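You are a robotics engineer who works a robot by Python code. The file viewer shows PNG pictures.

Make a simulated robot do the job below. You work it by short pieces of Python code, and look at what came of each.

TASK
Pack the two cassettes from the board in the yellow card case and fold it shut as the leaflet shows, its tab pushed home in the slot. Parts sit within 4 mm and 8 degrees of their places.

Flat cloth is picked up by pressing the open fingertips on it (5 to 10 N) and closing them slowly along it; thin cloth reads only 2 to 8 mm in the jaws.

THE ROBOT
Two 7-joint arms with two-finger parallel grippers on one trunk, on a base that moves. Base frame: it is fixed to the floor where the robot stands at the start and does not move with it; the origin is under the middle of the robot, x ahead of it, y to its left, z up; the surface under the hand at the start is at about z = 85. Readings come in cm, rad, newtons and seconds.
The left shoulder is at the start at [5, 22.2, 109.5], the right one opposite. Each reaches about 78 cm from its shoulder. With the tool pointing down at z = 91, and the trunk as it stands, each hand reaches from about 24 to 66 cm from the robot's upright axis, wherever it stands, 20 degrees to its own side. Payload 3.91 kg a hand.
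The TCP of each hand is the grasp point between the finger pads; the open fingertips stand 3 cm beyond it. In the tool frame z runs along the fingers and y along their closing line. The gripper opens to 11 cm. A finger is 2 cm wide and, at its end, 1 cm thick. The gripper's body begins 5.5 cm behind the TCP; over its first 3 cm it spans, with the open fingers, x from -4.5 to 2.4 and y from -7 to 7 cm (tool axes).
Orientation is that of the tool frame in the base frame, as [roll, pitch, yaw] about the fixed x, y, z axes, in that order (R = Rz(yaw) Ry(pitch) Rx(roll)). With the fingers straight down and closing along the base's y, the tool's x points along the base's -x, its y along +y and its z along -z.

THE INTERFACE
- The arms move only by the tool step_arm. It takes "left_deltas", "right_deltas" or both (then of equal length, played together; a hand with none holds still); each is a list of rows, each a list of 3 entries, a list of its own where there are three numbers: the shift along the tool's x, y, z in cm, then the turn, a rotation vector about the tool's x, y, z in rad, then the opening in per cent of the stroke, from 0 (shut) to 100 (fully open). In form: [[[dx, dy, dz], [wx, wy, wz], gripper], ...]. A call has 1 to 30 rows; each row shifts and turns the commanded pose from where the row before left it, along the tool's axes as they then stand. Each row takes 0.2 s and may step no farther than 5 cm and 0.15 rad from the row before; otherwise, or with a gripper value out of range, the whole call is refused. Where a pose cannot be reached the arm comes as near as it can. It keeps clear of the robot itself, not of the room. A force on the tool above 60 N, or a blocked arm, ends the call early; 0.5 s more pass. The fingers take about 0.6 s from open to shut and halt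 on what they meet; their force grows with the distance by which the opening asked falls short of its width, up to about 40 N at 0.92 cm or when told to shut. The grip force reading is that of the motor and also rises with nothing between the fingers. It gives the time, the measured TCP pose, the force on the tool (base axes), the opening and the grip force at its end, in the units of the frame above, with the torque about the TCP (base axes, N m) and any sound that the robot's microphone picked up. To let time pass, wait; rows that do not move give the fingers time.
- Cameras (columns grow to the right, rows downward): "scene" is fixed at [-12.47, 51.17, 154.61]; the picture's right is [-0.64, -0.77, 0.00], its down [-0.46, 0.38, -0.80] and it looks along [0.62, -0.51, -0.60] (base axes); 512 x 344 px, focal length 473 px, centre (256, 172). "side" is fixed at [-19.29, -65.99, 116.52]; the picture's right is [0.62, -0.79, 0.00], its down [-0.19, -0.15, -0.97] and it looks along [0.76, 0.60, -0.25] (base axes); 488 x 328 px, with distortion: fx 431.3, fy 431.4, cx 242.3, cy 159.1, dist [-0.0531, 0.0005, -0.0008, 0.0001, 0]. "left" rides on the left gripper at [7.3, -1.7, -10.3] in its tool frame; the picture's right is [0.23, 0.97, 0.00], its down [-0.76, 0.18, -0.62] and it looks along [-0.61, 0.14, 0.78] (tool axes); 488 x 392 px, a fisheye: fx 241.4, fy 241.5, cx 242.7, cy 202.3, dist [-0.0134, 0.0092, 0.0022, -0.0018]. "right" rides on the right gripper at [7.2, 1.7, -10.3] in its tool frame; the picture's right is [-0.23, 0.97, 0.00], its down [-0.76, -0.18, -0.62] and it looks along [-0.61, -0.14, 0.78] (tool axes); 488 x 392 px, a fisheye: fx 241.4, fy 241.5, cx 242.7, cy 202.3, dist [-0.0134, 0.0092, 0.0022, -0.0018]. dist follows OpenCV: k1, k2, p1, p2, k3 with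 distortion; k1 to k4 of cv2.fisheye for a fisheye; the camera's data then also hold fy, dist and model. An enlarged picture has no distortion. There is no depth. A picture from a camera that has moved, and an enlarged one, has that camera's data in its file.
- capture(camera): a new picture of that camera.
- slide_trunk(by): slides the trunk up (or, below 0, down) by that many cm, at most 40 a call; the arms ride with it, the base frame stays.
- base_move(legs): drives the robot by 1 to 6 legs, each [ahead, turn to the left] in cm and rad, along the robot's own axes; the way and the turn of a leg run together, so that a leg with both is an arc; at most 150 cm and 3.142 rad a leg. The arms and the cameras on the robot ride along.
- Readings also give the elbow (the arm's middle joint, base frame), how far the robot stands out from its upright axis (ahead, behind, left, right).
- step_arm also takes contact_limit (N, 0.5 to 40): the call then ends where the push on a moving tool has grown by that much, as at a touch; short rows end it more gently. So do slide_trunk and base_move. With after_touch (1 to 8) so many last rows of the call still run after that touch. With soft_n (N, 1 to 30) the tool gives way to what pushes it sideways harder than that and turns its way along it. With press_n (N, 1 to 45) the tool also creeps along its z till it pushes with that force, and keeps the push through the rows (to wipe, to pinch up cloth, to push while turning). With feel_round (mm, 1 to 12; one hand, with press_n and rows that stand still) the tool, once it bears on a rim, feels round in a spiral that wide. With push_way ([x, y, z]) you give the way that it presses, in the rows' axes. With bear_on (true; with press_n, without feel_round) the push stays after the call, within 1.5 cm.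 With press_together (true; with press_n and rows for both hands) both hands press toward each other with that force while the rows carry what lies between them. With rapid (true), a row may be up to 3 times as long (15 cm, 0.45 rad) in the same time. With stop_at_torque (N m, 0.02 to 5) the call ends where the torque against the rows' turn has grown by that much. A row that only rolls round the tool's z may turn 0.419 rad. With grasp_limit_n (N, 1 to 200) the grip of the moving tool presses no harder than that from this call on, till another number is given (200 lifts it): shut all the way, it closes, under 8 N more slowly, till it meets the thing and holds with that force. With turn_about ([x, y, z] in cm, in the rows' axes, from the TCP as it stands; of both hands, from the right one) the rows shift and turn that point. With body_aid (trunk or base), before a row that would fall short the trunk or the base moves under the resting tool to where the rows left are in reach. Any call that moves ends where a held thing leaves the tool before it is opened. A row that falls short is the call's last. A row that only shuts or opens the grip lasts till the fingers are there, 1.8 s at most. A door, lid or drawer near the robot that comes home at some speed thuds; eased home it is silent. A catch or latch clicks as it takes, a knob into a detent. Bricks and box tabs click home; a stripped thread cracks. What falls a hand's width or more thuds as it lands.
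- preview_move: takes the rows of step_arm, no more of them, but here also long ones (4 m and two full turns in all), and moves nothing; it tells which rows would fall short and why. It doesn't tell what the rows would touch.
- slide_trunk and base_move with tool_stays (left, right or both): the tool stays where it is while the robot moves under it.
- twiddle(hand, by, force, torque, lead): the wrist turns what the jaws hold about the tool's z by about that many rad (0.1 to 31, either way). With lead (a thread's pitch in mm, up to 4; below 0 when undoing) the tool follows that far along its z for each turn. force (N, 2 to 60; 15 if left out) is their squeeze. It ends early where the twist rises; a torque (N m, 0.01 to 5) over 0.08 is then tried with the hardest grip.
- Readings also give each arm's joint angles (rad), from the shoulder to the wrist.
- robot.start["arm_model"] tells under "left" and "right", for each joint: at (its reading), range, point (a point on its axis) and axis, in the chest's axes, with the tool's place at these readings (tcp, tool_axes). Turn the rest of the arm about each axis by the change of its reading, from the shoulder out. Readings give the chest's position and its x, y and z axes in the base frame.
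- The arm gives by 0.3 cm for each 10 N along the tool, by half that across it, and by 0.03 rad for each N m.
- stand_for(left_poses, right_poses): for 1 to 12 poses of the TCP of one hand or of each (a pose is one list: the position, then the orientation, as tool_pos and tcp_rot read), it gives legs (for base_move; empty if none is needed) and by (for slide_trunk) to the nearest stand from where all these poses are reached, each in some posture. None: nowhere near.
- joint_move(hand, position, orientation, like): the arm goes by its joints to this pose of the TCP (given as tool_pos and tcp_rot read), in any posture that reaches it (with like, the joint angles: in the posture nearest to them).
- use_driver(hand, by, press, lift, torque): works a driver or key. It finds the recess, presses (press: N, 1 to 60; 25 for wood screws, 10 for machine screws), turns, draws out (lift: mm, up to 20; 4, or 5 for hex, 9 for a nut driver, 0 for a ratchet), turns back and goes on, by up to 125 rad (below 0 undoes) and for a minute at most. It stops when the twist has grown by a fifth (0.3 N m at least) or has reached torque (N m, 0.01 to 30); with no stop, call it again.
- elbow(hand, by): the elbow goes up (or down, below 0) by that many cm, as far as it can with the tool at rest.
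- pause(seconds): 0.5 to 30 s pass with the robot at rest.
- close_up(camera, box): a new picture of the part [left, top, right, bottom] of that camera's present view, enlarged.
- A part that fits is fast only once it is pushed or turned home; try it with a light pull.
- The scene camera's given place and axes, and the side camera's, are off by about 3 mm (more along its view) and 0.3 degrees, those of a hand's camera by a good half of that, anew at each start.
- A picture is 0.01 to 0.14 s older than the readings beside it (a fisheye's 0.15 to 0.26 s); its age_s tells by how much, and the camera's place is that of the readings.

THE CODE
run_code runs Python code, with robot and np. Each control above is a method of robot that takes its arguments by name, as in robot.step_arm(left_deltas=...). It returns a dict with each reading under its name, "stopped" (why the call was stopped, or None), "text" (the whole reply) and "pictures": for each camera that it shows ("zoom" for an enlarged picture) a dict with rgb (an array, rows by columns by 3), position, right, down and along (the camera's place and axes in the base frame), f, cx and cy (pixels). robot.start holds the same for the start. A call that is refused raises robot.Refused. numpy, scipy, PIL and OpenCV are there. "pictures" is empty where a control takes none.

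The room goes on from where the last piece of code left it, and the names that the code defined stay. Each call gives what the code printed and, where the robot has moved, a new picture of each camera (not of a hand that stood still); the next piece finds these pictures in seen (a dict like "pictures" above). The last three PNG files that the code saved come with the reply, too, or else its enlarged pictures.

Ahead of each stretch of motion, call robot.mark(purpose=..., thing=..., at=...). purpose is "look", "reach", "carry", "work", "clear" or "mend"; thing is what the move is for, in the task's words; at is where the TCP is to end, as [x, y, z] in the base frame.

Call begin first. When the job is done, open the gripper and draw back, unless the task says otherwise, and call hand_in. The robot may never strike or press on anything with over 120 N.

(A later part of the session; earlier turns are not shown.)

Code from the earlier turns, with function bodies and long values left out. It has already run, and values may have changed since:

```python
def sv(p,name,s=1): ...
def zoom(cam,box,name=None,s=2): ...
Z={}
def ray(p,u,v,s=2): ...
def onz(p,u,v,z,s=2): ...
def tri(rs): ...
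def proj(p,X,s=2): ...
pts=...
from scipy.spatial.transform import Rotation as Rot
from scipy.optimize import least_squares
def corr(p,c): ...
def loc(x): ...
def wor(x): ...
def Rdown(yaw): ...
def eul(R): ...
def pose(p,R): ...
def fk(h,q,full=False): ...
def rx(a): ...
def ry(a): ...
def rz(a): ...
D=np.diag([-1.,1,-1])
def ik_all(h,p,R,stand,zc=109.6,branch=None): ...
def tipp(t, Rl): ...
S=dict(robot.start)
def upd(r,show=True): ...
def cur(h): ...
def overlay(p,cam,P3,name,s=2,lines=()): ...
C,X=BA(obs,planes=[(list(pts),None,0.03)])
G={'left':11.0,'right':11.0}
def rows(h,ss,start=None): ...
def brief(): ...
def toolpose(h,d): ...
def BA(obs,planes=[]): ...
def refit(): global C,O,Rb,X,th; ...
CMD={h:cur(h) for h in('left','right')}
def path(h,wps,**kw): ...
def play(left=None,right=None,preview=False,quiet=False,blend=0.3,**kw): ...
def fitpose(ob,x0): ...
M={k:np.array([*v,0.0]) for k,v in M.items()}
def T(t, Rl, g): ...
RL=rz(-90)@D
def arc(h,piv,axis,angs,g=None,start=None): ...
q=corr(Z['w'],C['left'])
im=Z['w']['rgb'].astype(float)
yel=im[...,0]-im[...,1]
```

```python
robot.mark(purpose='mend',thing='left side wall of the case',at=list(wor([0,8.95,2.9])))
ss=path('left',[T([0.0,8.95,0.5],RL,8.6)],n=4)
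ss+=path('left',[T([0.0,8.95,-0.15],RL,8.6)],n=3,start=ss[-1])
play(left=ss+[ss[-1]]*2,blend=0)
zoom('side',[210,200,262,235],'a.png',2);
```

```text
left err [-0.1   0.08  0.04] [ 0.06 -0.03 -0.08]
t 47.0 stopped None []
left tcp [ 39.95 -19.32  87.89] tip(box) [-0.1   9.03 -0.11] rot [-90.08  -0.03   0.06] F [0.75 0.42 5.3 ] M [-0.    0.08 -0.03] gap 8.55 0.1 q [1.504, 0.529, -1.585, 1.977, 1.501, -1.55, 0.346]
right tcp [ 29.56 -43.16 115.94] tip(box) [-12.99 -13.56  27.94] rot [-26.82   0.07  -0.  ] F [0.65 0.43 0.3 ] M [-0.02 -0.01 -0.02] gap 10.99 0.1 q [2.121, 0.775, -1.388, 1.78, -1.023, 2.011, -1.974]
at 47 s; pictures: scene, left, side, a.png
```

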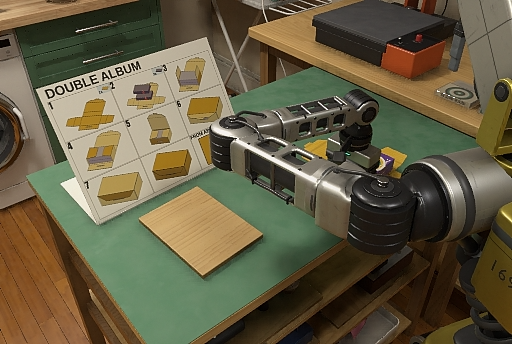

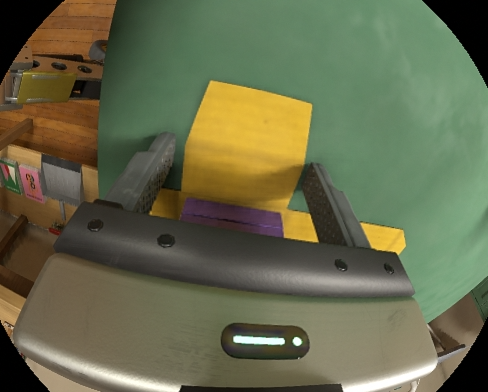

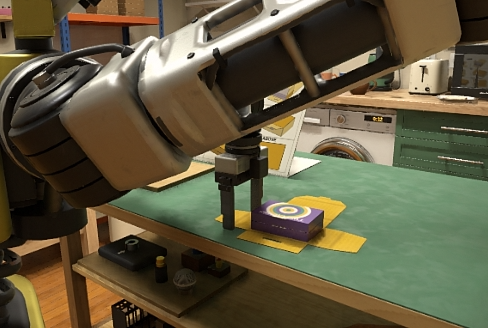

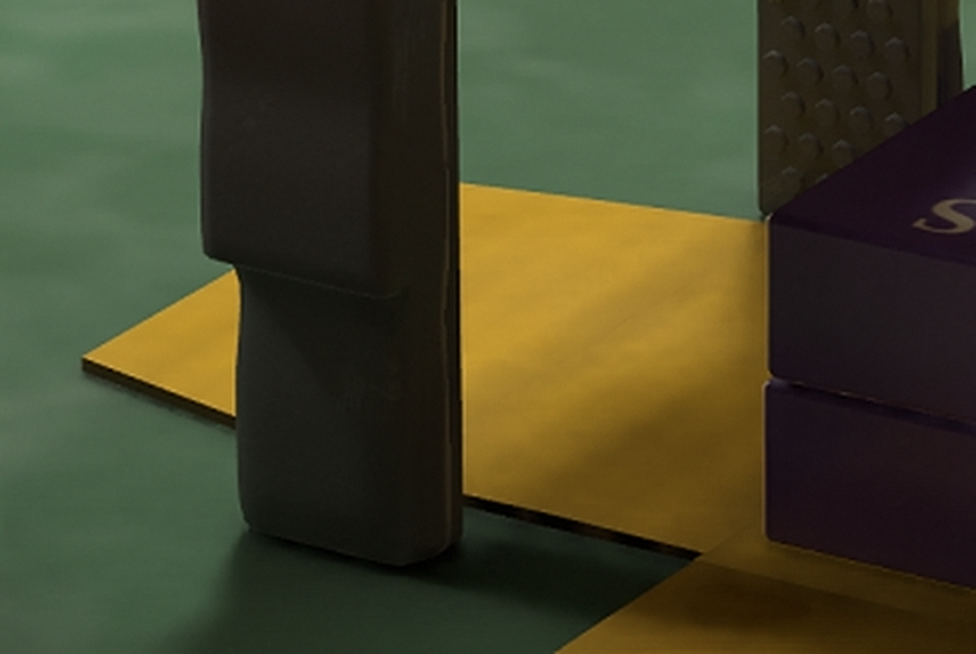

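```python
t,R=CMD['left']
r=play(left=[(t,R,7.3)],blend=0)
zoom('side',[210,200,262,235],'a.png',2);
LW0=(*CMD['left'],G['left'])
robot.mark(purpose='work',thing='left side wall of the case',at=list(arc('left',[0,5.75,-0.08],[1,0,0],[47])[0][0]))
r=play(left=arc('left',[0,5.75,-0.08],[1,0,0],[2,4.5,7],start=LW0),blend=0)
zoom('side',[210,200,262,235],'b.png',2);
zoom('left',[160,75,320,235],'c.png');
```

```text
left err [-0.08  0.05  0.04] [-0.05 -0.04 -0.02]
t 47.6 stopped None []
left tcp [ 39.97 -19.34  87.89] tip(box) [-0.08  9.   -0.11] rot [-90.02  -0.03  -0.06] F [ 1.53 -1.67  4.9 ] M [ 0.03  0.01 -0.01] gap 7.57 11.9 q [1.504, 0.529, -1.585, 1.977, 1.499, -1.548, 0.346]
right tcp [ 29.56 -43.18 115.94] tip(box) [-12.99 -13.58  27.94] rot [-26.82   0.07  -0.  ] F [ 0.32  0.17 -0.4 ] M [ 0.02  0.02 -0.01] gap 10.99 0.0 q [2.121, 0.775, -1.388, 1.78, -1.023, 2.011, -1.974]
left err [-0.05  0.03  0.06] [-0.12 -0.05 -0.08]
t 48.7 stopped None []
left tcp [ 40.04 -19.74  88.28] tip(box) [-0.05  8.96  0.3 ] rot [-90.07  -0.04   6.88] F [-0.05 -0.5   1.3 ] M [-0.04  0.   -0.03] gap 7.54 12.5 q [1.529, 0.44, -1.606, 1.887, 1.559, -1.648, 0.347]
right tcp [ 29.58 -43.16 115.95] tip(box) [-12.97 -13.56  27.95] rot [-26.82   0.07  -0.  ] F [ 0.08 -0.21 -0.2 ] M [-0.01  0.   -0.02] gap 10.99 0.1 q [2.121, 0.775, -1.388, 1.78, -1.023, 2.011, -1.974]
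at 49 s; pictures: scene, left, side, a.png, b.png, c.png
```

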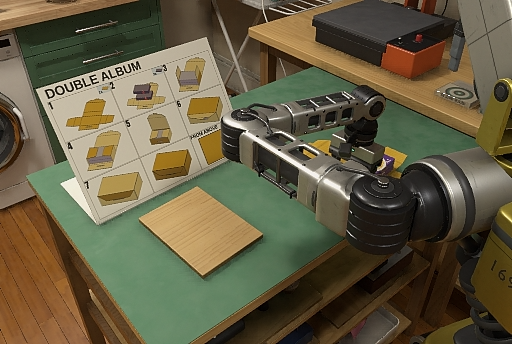

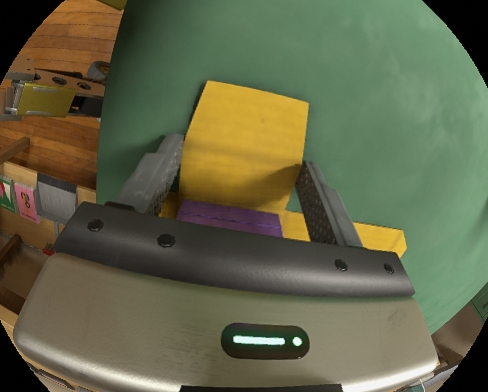

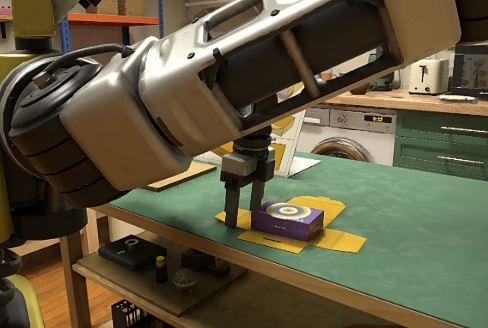

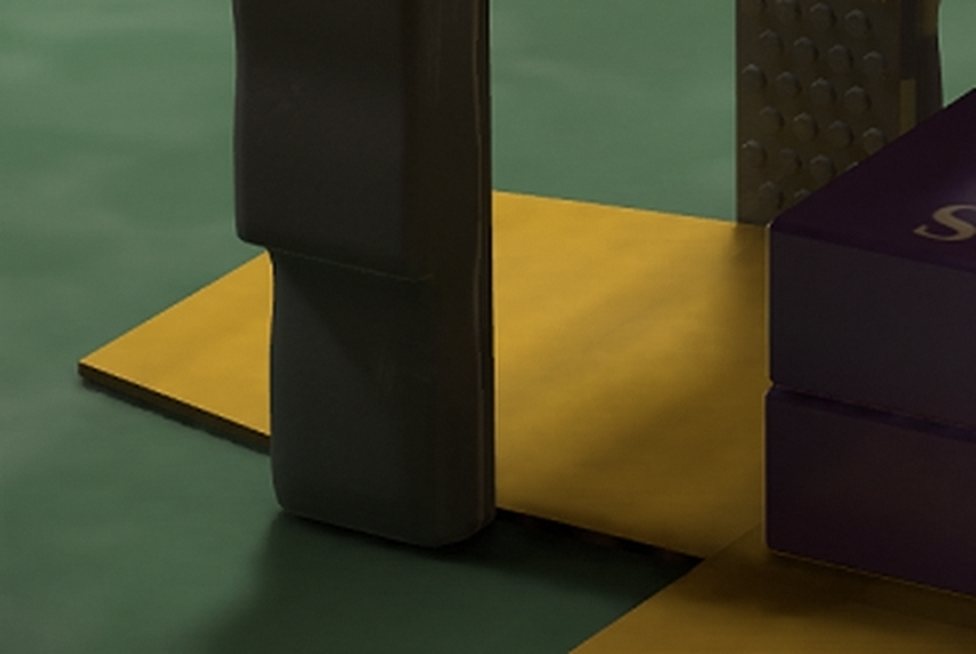

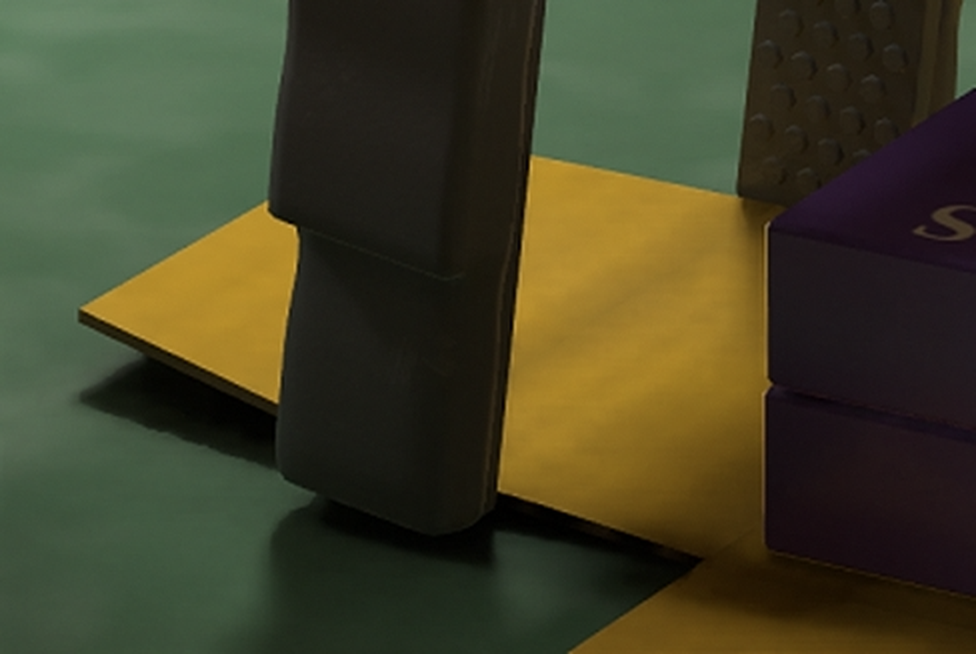

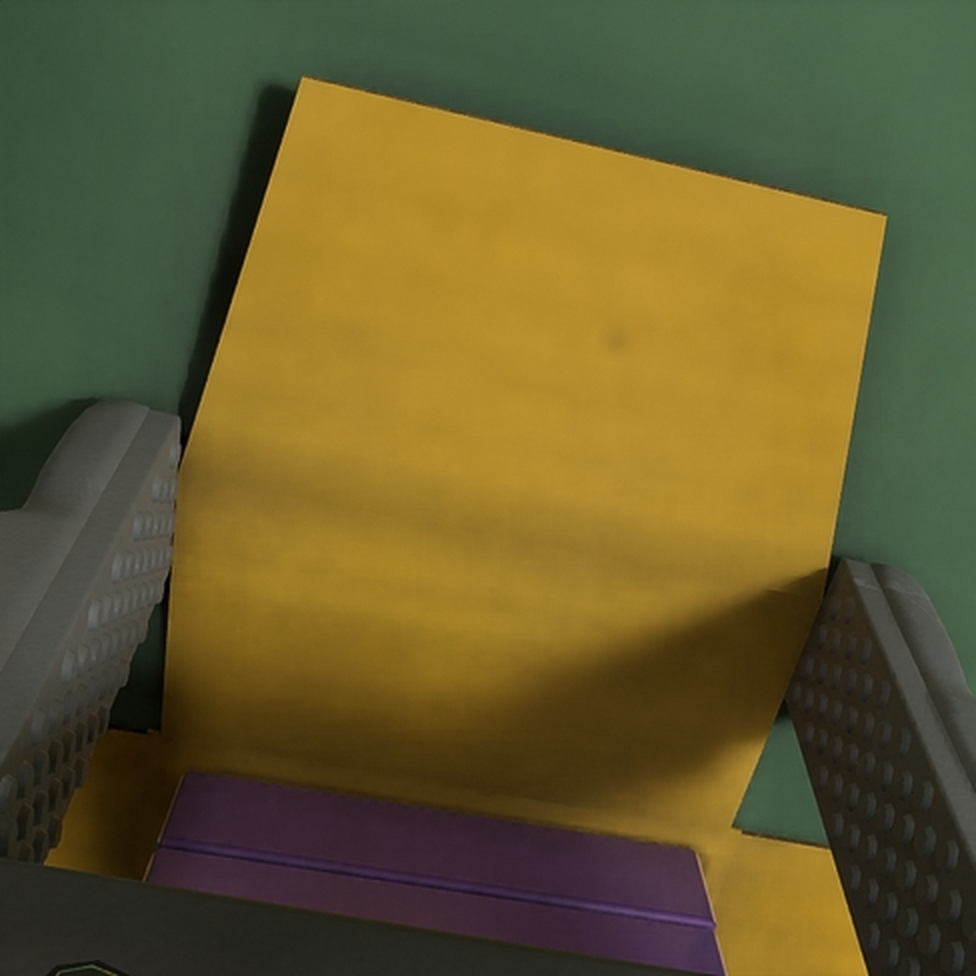

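```python
t,R=CMD['left']
r=play(left=[(t,R,6.9)],blend=0)
zoom('side',[210,200,262,235],'a.png',2);
if S['left_finger_gap']>7.2:
    r=play(left=arc('left',[0,5.75,-0.08],[1,0,0],[10,14,18],start=LW0),blend=0)
    zoom('side',[210,195,262,230],'b.png',2);
    zoom('left',[160,75,320,235],'c.png');
```

```text
left err [-0.05  0.03  0.06] [-0.01 -0.03 -0.08]
t 49.4 stopped None []
left tcp [ 40.04 -19.74  88.28] tip(box) [-0.05  8.96  0.3 ] rot [-90.07  -0.04   6.99] F [-0.12  0.72  0.4 ] M [-0.   -0.02  0.02] gap 7.51 23.1 q [1.529, 0.44, -1.606, 1.887, 1.559, -1.648, 0.347]
right tcp [ 29.58 -43.18 115.94] tip(box) [-12.97 -13.58  27.94] rot [-26.82   0.07  -0.  ] F [ 0.21  0.08 -0.2 ] M [-0.02  0.01  0.  ] gap 10.99 0.1 q [2.121, 0.775, -1.388, 1.78, -1.023, 2.011, -1.974]
left err [0.08 0.04 0.02] [-0.14  0.13  0.09]
t 50.5 stopped None []
left tcp [ 40.24 -20.39  88.72] tip(box) [0.07 8.85 0.86] rot [-89.96   0.16  17.88] F [-0.56  0.36  0.2 ] M [0.   0.   0.01] gap 7.51 22.8 q [1.581, 0.3, -1.667, 1.723, 1.669, -1.773, 0.328]
right tcp [ 29.59 -43.18 115.95] tip(box) [-12.96 -13.58  27.95] rot [-26.82   0.07  -0.  ] F [ 0.22 -0.73 -0.1 ] M [ 0.01 -0.02 -0.03] gap 10.99 0.1 q [2.122, 0.773, -1.386, 1.775, -1.019, 2.016, -1.974]
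at 50 s; pictures: scene, left, side, a.png, b.png, c.png
```

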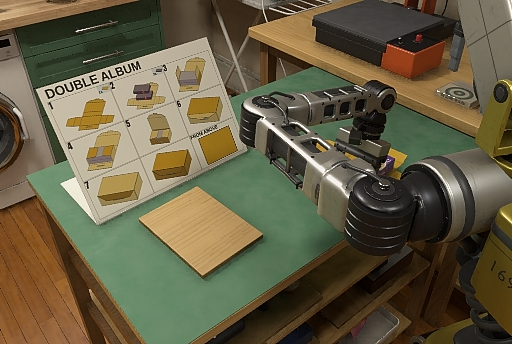

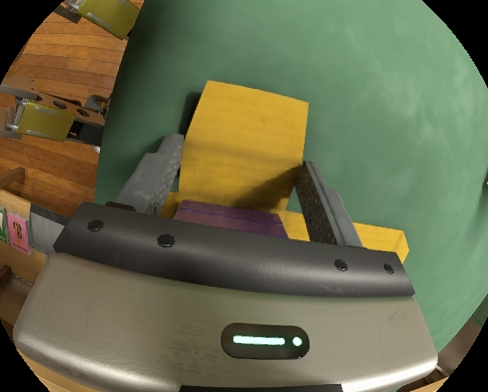

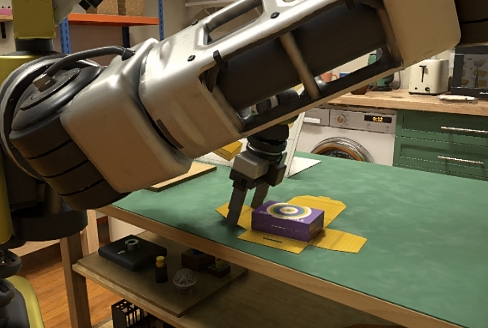

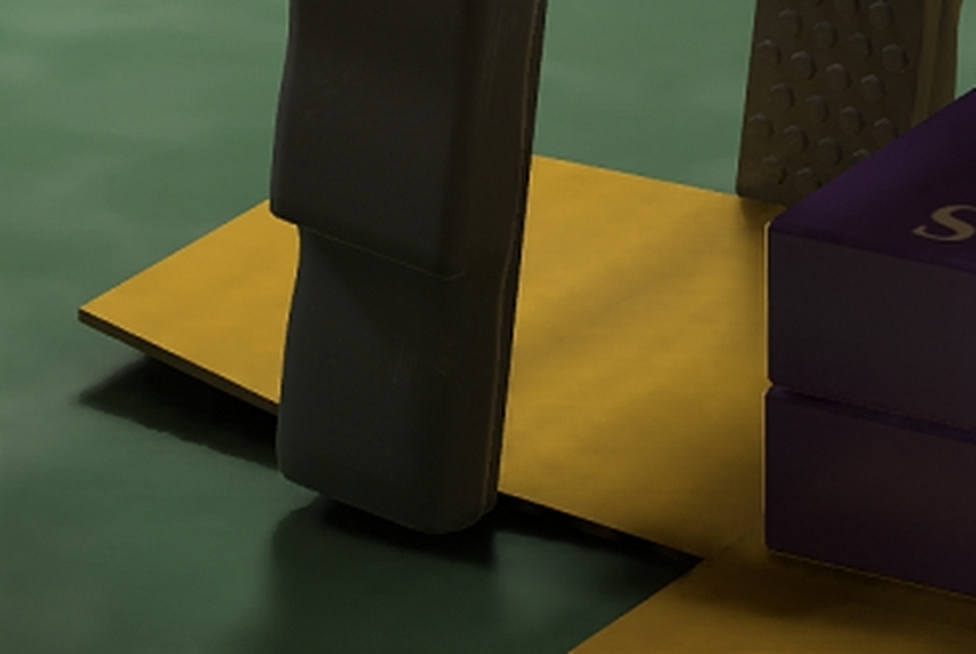

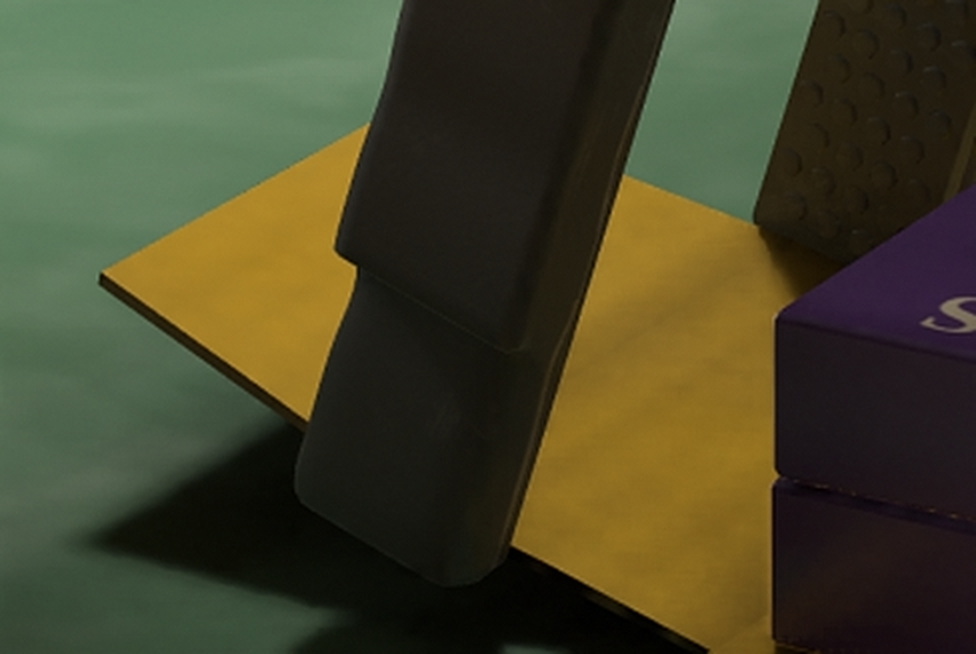

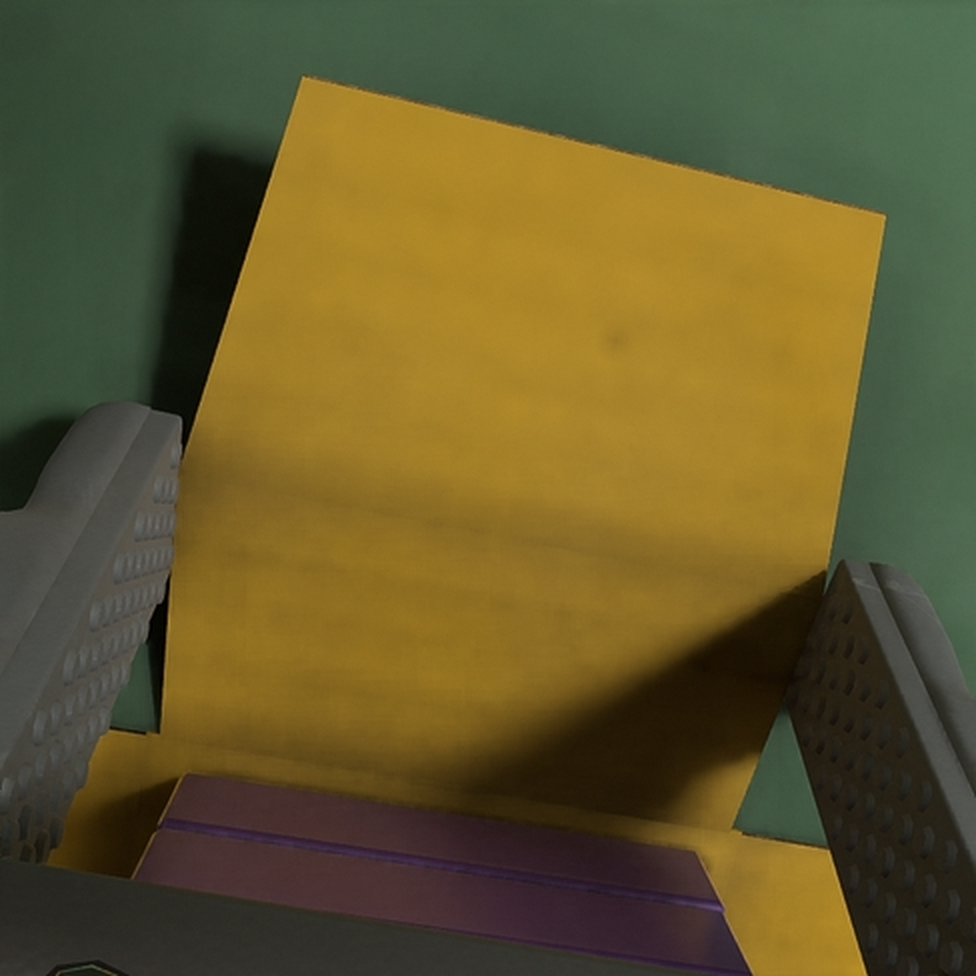

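```python
ss=arc('left',[0,5.75,-0.08],[1,0,0],[21,26,31,36,41,45,47],start=LW0)
if play(left=ss,preview=True):
    r=play(left=ss,blend=0)
    zoom('side',[205,160,345,254],'a.png',2);
    zoom('left',[160,75,320,235],'b.png');
```

```text
every row is in reach
left err [-0.01 -0.    0.06] [-0.19  0.    0.12]
t 52.1 stopped None []
left tcp [ 40.38 -22.53  89.32] tip(box) [-0.02  7.98  2.27] rot [-89.93   0.1   46.81] F [1.47 0.55 1.1 ] M [-0.02  0.05  0.04] gap 7.51 22.9 q [1.742, -0.141, -2.086, 1.21, 2.047, -1.957, 0.12]
right tcp [ 29.6  -43.18 115.93] tip(box) [-12.95 -13.59  27.93] rot [-26.82   0.07  -0.  ] F [ 0.02  1.1  -0.6 ] M [ 0.03 -0.01  0.01] gap 10.99 0.0 q [2.121, 0.775, -1.388, 1.78, -1.023, 2.011, -1.974]
at 52 s; pictures: scene, left, side, a.png, b.png
```

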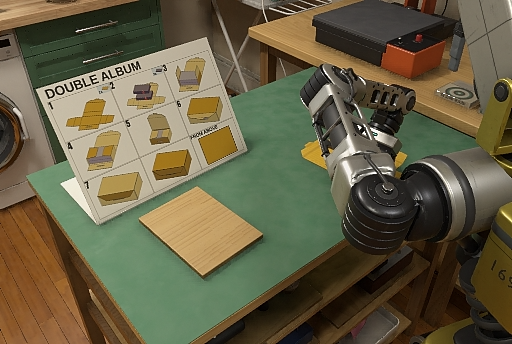

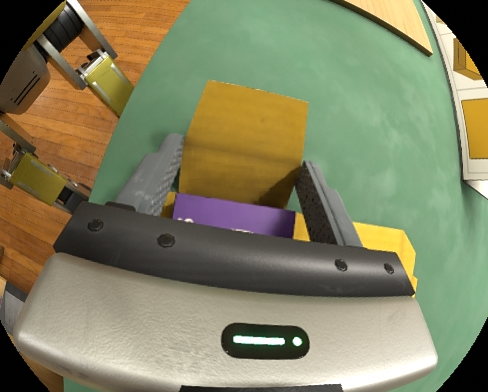

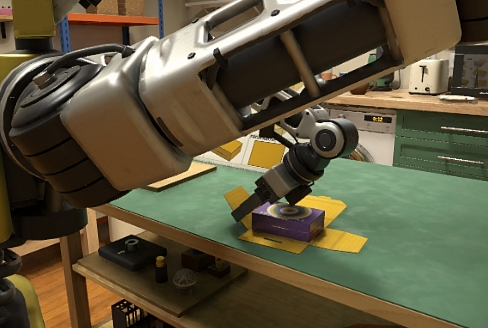

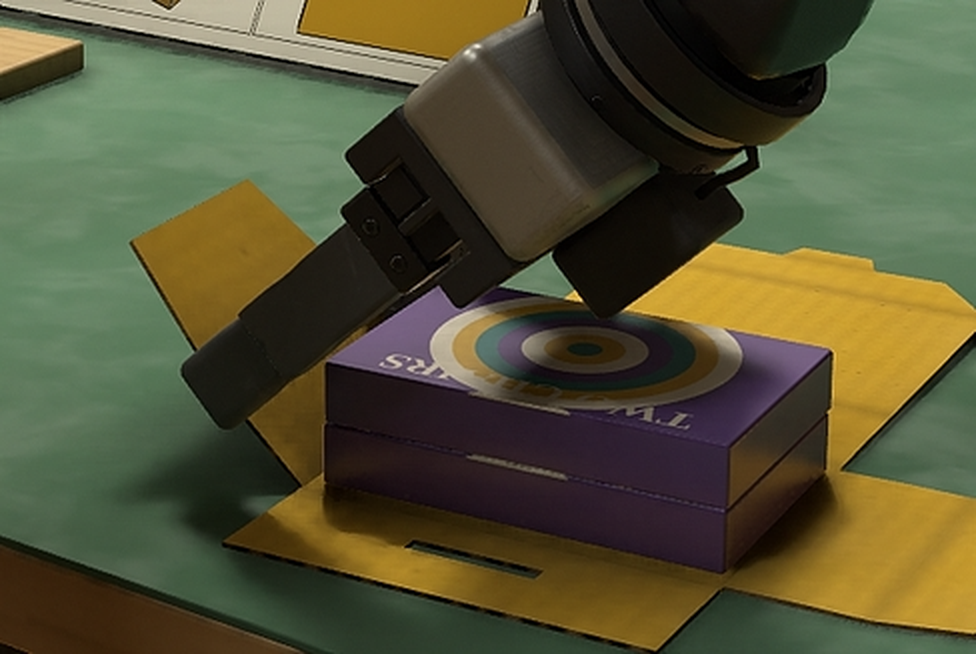

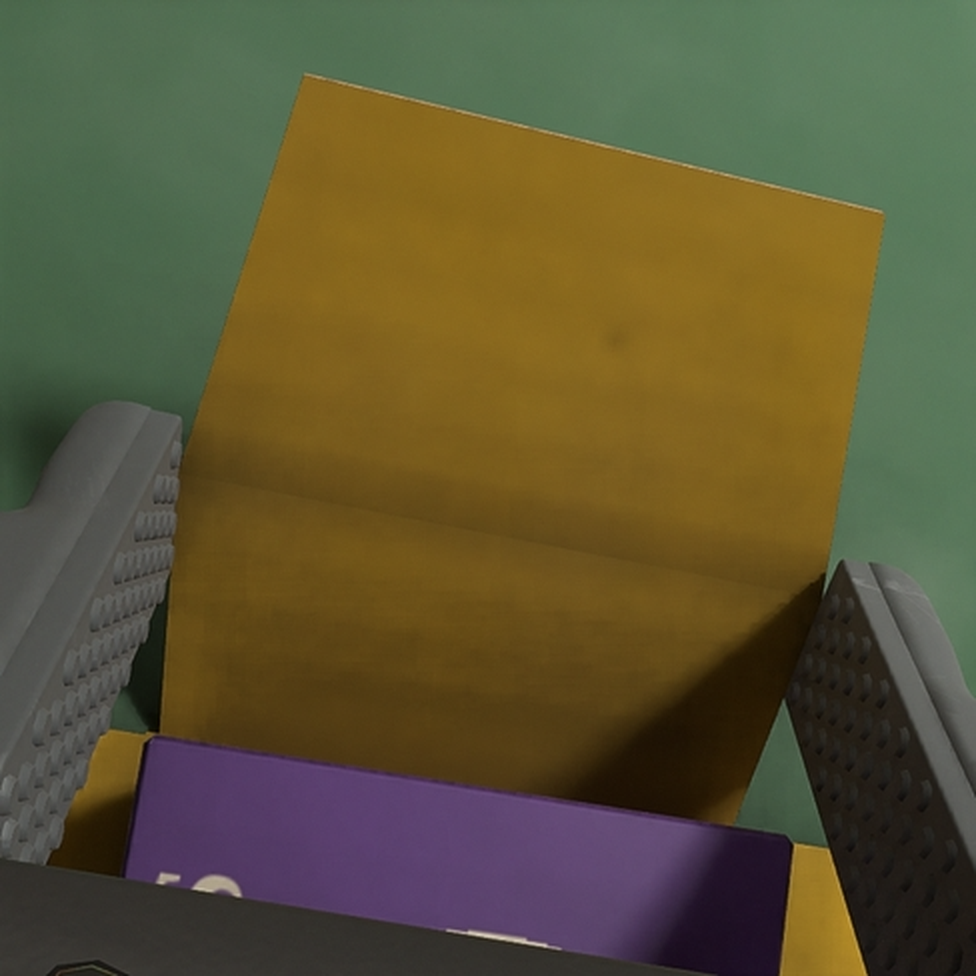

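```python
t,R=CMD['left']
robot.mark(purpose='clear',thing='left side wall of the case',at=list(t))
r=play(left=[(t,R,9.2)],blend=0)
ps=zoom('side',[205,160,345,254],'a.png',2);
pl=zoom('left',[160,75,320,235],'b.png');
```

```text
left err [-0.01  0.01  0.06] [-0.25 -0.    0.12]
t 52.9 stopped None []
left tcp [ 40.38 -22.52  89.32] tip(box) [-0.02  7.98  2.26] rot [-89.93   0.1   46.75] F [ 0.55 -0.46  0.1 ] M [0.   0.01 0.02] gap 9.22 0.2 q [1.742, -0.14, -2.084, 1.21, 2.046, -1.957, 0.12]
right tcp [ 29.58 -43.18 115.94] tip(box) [-12.97 -13.58  27.94] rot [-26.82   0.07  -0.  ] F [ 0.32 -0.74  0.6 ] M [ 0.04  0.01 -0.01] gap 10.99 0.0 q [2.121, 0.775, -1.388, 1.78, -1.023, 2.011, -1.974]
at 53 s; pictures: scene, left, side, a.png, b.png
```

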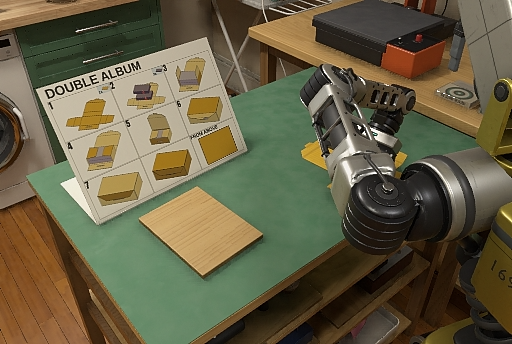

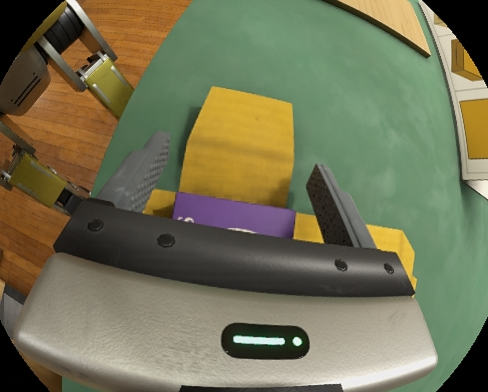

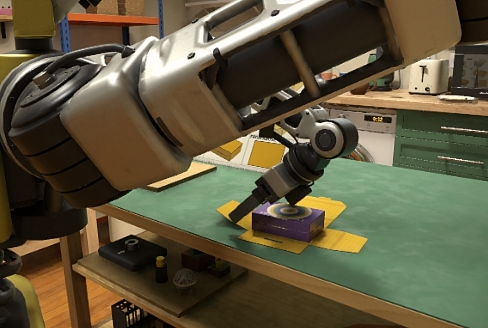

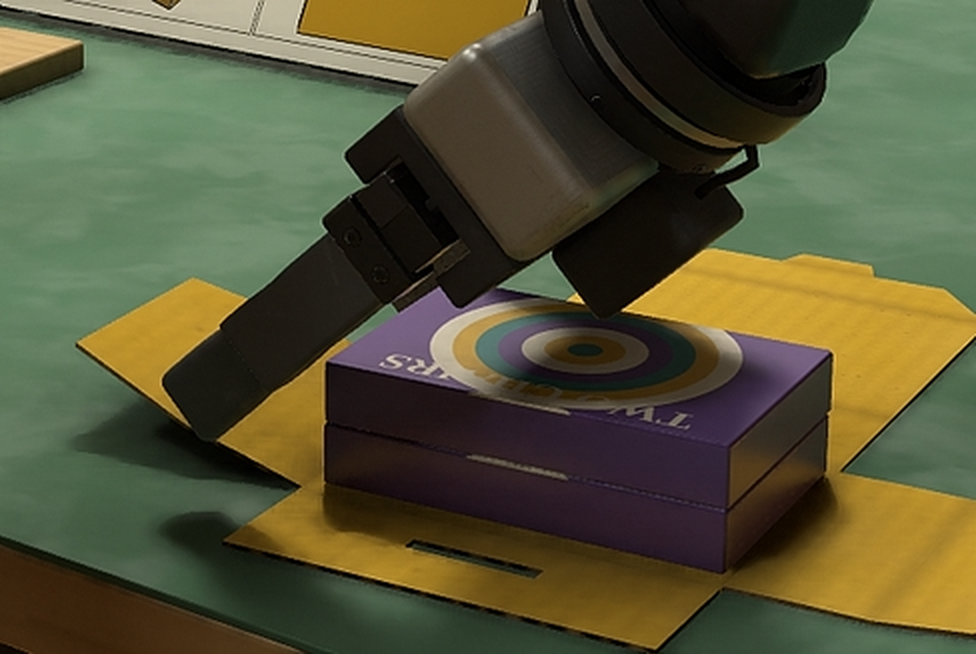

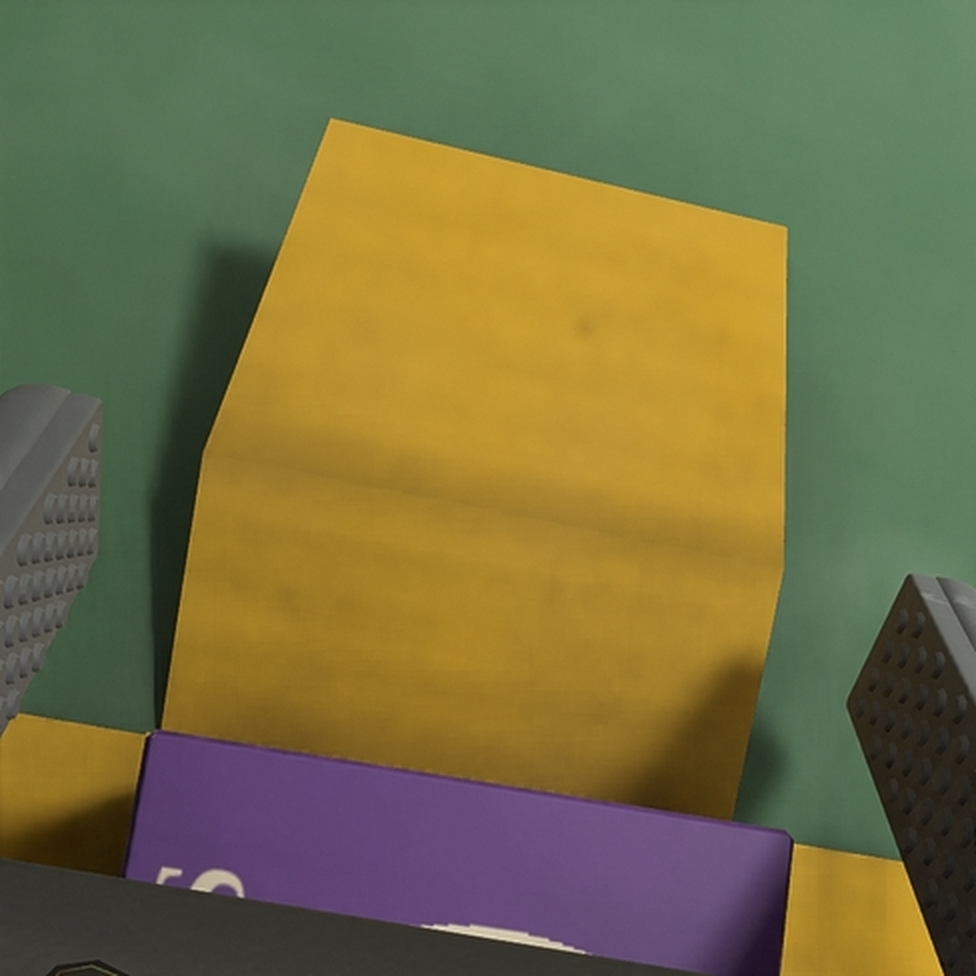

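```python
TH=0.15; ZT=-0.08   # card thickness, table height in the box frame
ANG=['L','Lf','R','Rf','F','B','lid','lip','tab']
HG={'L':(None,[0,5.75],[1,0]),'Lf':('L',[0,9.4],[1,0]),'R':(None,[0,-5.75],[-1,0]),'Rf':('R',[0,-9.4],[-1,0]),'F':(None,[-3.9,0],[0,1]),'B':(None,[3.9,0],[0,-1]),'lid':('B',[7.9,0],[0,-1]),'lip':('lid',[16.02,0],[0,-1]),'tab':('lip',[18.2,0],[0,-1])}
POLY={'base':[(-3.9,5.75),(3.9,5.75),(3.9,-5.75),(-3.9,-5.75)],'L':[(-3.8,5.75),(-3.8,9.4),(3.8,9.4),(3.8,5.75)],'Lf':[(-3.8,9.4),(-2.92,13.51),(2.92,13.51),(3.8,9.4)],
'F':[(-3.9,5.69),(-7.69,5.69),(-7.69,-5.69),(-3.9,-5.69)],'B':[(3.9,5.69),(7.9,5.69),(7.9,-5.69),(3.9,-5.69)],'lid':[(7.9,5.69),(16.02,5.69),(16.02,-5.69),(7.9,-5.69)],'lip':[(16.02,5.69),(18.2,3.73),(18.2,-3.73),(16.02,-5.69)],'tab':[(18.2,1.5),(19.1,1.07),(19.1,-1.07),(18.2,-1.5)]}
POLY['R']=[(a,-b) for a,b in POLY['L']]; POLY['Rf']=[(a,-b) for a,b in POLY['Lf']]
ST=dict(u=0.,v=0.,yaw=0.,z=0.,**{a:0. for a in ANG})
def mp(st,pan,u,v,w=1):  # w=+1 inner face, -1 outer face -> box-frame point
    x=np.array([u,v,w*TH/2])
    while pan and pan!='base':
        par,c,ax=HG[pan]; c=np.array([*c,0.]); x=c+Rot.from_rotvec(np.array([*ax,0.])*np.radians(st[pan])).apply(x-c); pan=par
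    return rz(st['yaw'])@x+[st['u'],st['v'],ZT+TH/2+st['z']]
def fitst(ob,free,st=None):
    st=dict(st or ST)
    def f(x):
        s=dict(st); s.update(zip(free,x)); return np.concatenate([proj(q,wor(mp(s,*m)))[0]-uv for q,m,uv in ob])
    s=least_squares(f,[st[k] for k in free]); st.update(zip(free,map(float,s.x))); print({k:round(st[k],2) for k in free},'res',s.fun.round(0)); return st
def show(p,cam,name,st=None):
    st=st or ST
    ls=[wor(np.array([mp(st,k,*a) for a in v+v[:1]])) for k,v in POLY.items()]+[wor(np.array([mp(st,'F',*a) for a in [(-5.24,1.74),(-5.73,1.74),(-5.73,-1.74),(-5.24,-1.74),(-5.24,1.74)]]))]
    overlay(p,cam,{},name,lines=ls)
qs=corr(ps,C['side']); ql=corr(pl,C['left'])
base=[(qs,('F',-7.69,5.69),(223,543)),(qs,('F',-7.69,-5.69),(656,647)),(qs,('base',-3.9,-5.72),(724,587)),(qs,('base',3.9,-5.72),(841,473))]
fitst(base+[(qs,('Lf',-2.92,13.51),(131,241)),(qs,('Lf',2.92,13.51),(248,180))],['u','v','yaw','L'])
ST=fitst(base+[(qs,('Lf',-2.92,13.51),(76,343)),(qs,('Lf',2.92,13.51),(193,278)),(ql,('Lf',-2.92,13.51),(331,118)),(ql,('Lf',2.92,13.51),(787,227))],['u','v','yaw','L'])
```

```text
{'u': -0.49, 'v': -0.39, 'yaw': 0.86, 'L': 43.16} res [-0. -1.  0.  4. -1. -1.  0. -4.  1.  0. -0.  1.]
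{'u': -0.09, 'v': -0.07, 'yaw': 0.87, 'L': 16.41} res [ -2. -10.  -5.  -6.  -7. -10.  -5. -12.   0. -10.  -0.  -9.  -3.   8.  -7.   8.]
at 53 s; pictures: none, as the robot has not moved
```

```python
# tie the fixed cameras to the flat case as the left hand felt it
ST0=dict(u=0.,v=0.,yaw=0.,z=0.,**{a:0. for a in ANG})
for cam,key,i in(('side','si',1),('scene','sc',0)):
    def f(c):
        q=corr(Z[key],c); return np.r_[np.concatenate([proj(q,wor(M[k]+[0,0,ZT+TH]))[0]-pts[k][i] for k in M]),(c-C[cam])/np.r_[[.3]*3,[.004]*3]]
    s=least_squares(f,C[cam]); C[cam]=s.x; print(cam,np.sqrt(np.mean(s.fun**2)))
qs=corr(ps,C['side'])
base=[(qs,('F',-7.69,5.69),(223,543)),(qs,('F',-7.69,-5.69),(656,647)),(qs,('base',-3.9,-5.72),(724,587)),(qs,('base',3.9,-5.72),(841,473))]
ST=fitst(base+[(qs,('Lf',-2.92,13.51),(76,343)),(qs,('Lf',2.92,13.51),(193,278)),(ql,('Lf',-2.92,13.51),(331,118)),(ql,('Lf',2.92,13.51),(787,227))],['u','v','yaw','L'])
sl=path('left',[T([-0.05,11,4.2],rx(20)@RL,9.2),T([-0.2,15.2,3.6],rx(-10)@RL,5),T([-0.25,15,0.9],rx(-25)@RL,1.5)],n=14,rnd=0.8)
RR=rz(-90+0.9)@D
sr=path('right',[T([-3,-14,12],rz(-70)@D,9.5),T([0.05,-9.3,2.5],RR,8.8),T([0.05,-9.05,0.7],RR,8.8)],n=14,rnd=0.6)
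if play(left=sl,right=sr,preview=True):
    robot.mark(purpose='reach',thing='right side wall of the case',at=list(wor([0.05,-9.05,2.9])))
    r=play(left=sl,right=sr)
    pr=zoom('right',[110,20,380,250]); show(pr,'right','a.png')
    pl=zoom('left',[120,60,390,250]); show(pl,'left','b.png')
```

```text
side 0.6521035590848346
scene 0.5822222526821949
{'u': -0.01, 'v': -0.05, 'yaw': 1.14, 'L': 16.91} res [-1. -4. -2. -1. -4. -5. -6. -7. -1. -6. -2. -6. -1.  6. -3.  5.]
every row is in reach
left err [-0.07  0.05  0.08] [-0.26 -0.11 -0.15]
right err [-0.11  0.17 -0.01] [ 0.15  0.17 -0.12]
t 56.2 stopped None []
left tcp [ 38.95 -12.09  88.7 ] tip(box) [-0.32 15.04  0.99] rot [-90.17  -0.01 -25.27] F [-0.45  0.45 -0.6 ] M [-0.02  0.   -0.04] gap 1.55 0.0 q [1.799, 1.072, -1.986, 2.393, 1.377, -0.918, 0.251]
right tcp [ 41.91 -37.12  88.69] tip(box) [-0.07 -8.87  0.69] rot [-89.22   0.15   0.17] F [0.34 0.37 0.4 ] M [-0.01  0.03  0.  ] gap 8.9 0.0 q [1.749, 0.461, -1.862, 1.66, -1.426, 1.349, -0.894]
at 56 s; pictures: scene, right, left, side, a.png, b.png
```

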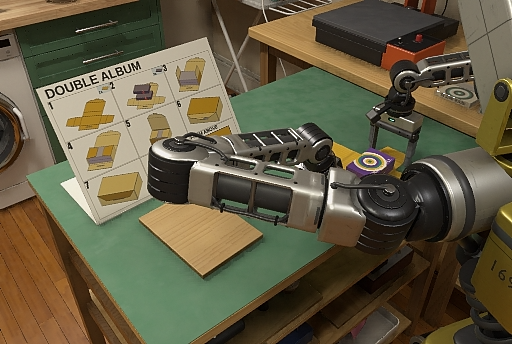

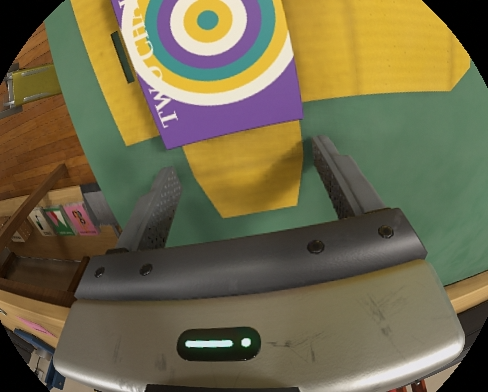

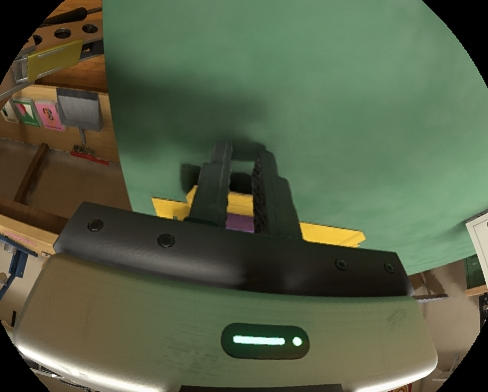

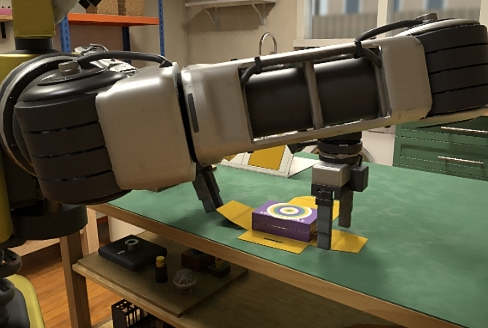

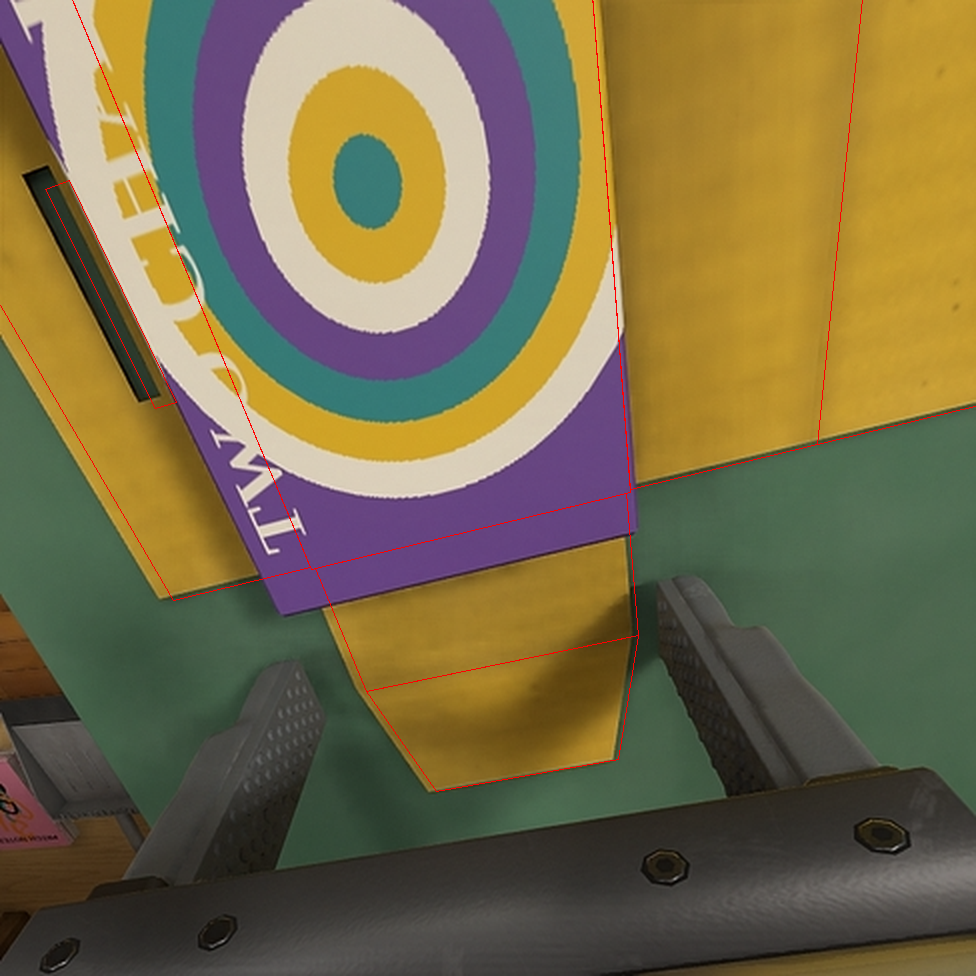

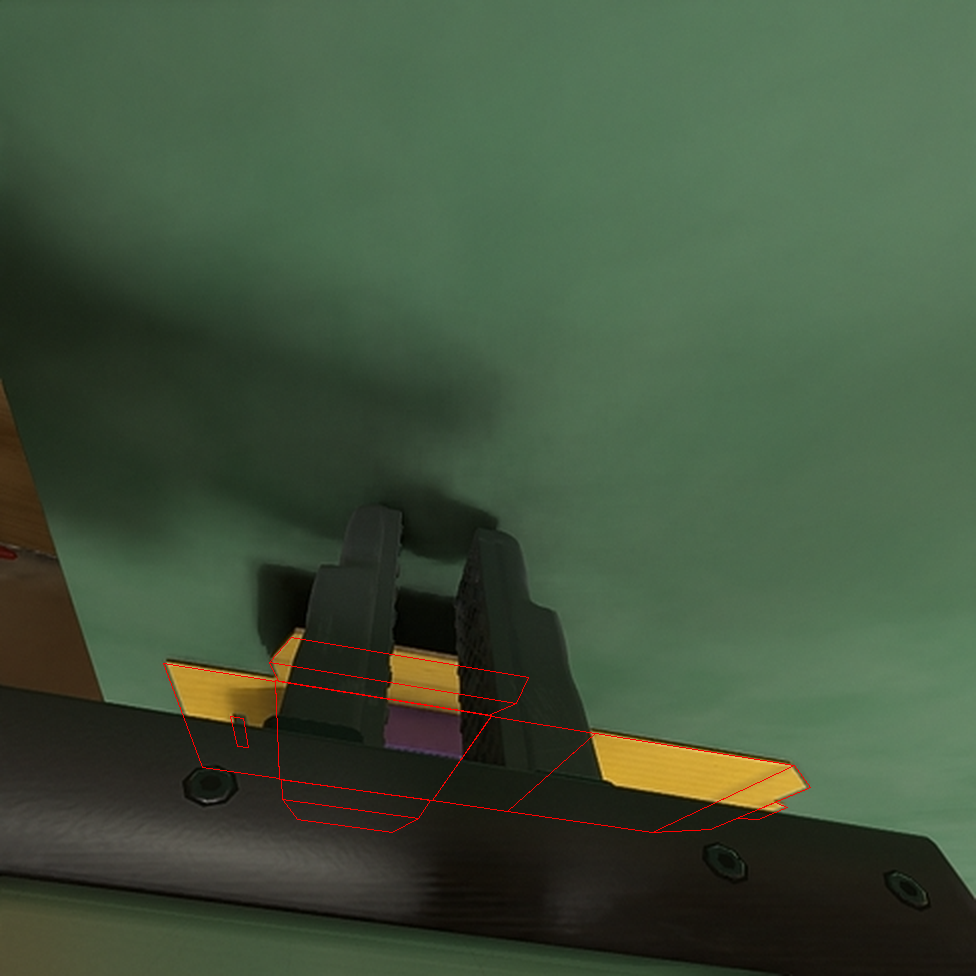

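```python
r=play(right=path('right',[T([0.0,-9.1,-0.45],RR,8.6)],n=8,ease=False),contact_limit=3)
t,R=CMD['right']
r=play(right=[(t-[0,0,0.05],R,8.6)]*2,blend=0)
r=play(right=[(t-[0,0,0.05],R,6.9)],blend=0)
zoom('side',[300,205,375,258],'a.png',2);
pr=zoom('right',[110,20,380,250]); show(pr,'right','b.png')
RW0=(*CMD['right'],G['right']); axR=rz(1)@[-1,0,0]; pvR=[0,-5.78,loc(t)[2]-3]
play(right=arc('right',pvR,axR,np.linspace(4,44,11)),preview=True)
```

```text
right err [0.09 0.02 0.35] [ 0.04  0.15 -0.12]
t 58.3 stopped stopped in row 8 (right hand): the force on the tool changed by as much as was asked; the commanded pose now lies on the row's line, as far along as the tool got ["stopped in row 8 (right hand): the force on the tool changed by as much as was asked; the commanded pose now lies on the row's line, as far along as the tool got"]
left tcp [ 38.94 -12.1   88.69] tip(box) [-0.33 15.03  0.98] rot [-90.17  -0.01 -25.27] F [-0.58  1.17 -0.1 ] M [ 0.03  0.07 -0.01] gap 1.55 0.0 q [1.799, 1.07, -1.984, 2.393, 1.379, -0.918, 0.251]
right tcp [ 42.08 -37.3   87.9 ] tip(box) [ 0.08 -9.08 -0.1 ] rot [-89.22   0.15   0.06] F [-0.36 -0.56  0.7 ] M [-0.   -0.01  0.03] gap 8.62 0.0 q [1.735, 0.463, -1.869, 1.658, -1.44, 1.337, -0.895]
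right err [0.   0.   0.05] [ 0.    0.   -0.11]
t 58.7 stopped None []
left tcp [ 38.94 -12.09  88.7 ] tip(box) [-0.33 15.04  0.99] rot [-90.17  -0.01 -25.27] F [ 0.62 -0.77  0.2 ] M [-0.02 -0.01  0.01] gap 1.55 0.1 q [1.799, 1.07, -1.984, 2.393, 1.379, -0.918, 0.251]
right tcp [ 42.08 -37.3   87.9 ] tip(box) [ 0.08 -9.08 -0.1 ] rot [-89.33   0.15   0.06] F [-0.87  0.3   2.9 ] M [-0.01 -0.03 -0.04] gap 8.62 0.0 q [1.735, 0.463, -1.869, 1.656, -1.44, 1.337, -0.895]
right err [0.   0.   0.05] [ 0.    0.   -0.11]
t 59.3 stopped None []
left tcp [ 38.94 -12.1   88.69] tip(box) [-0.33 15.03  0.98] rot [-90.17  -0.01 -25.27] F [ 0.77 -0.28  0.  ] M [0.01 0.03 0.01] gap 1.55 0.0 q [1.799, 1.07, -1.984, 2.393, 1.379, -0.918, 0.251]
right tcp [ 42.08 -37.3   87.9 ] tip(box) [ 0.08 -9.08 -0.1 ] rot [-89.33   0.15   0.06] F [-0.42 -0.16  2.9 ] M [-0.01 -0.01  0.  ] gap 7.54 25.3 q [1.735, 0.461, -1.869, 1.656, -1.44, 1.337, -0.895]
every row is in reach
at 59 s; pictures: scene, right, side, a.png, b.png
```

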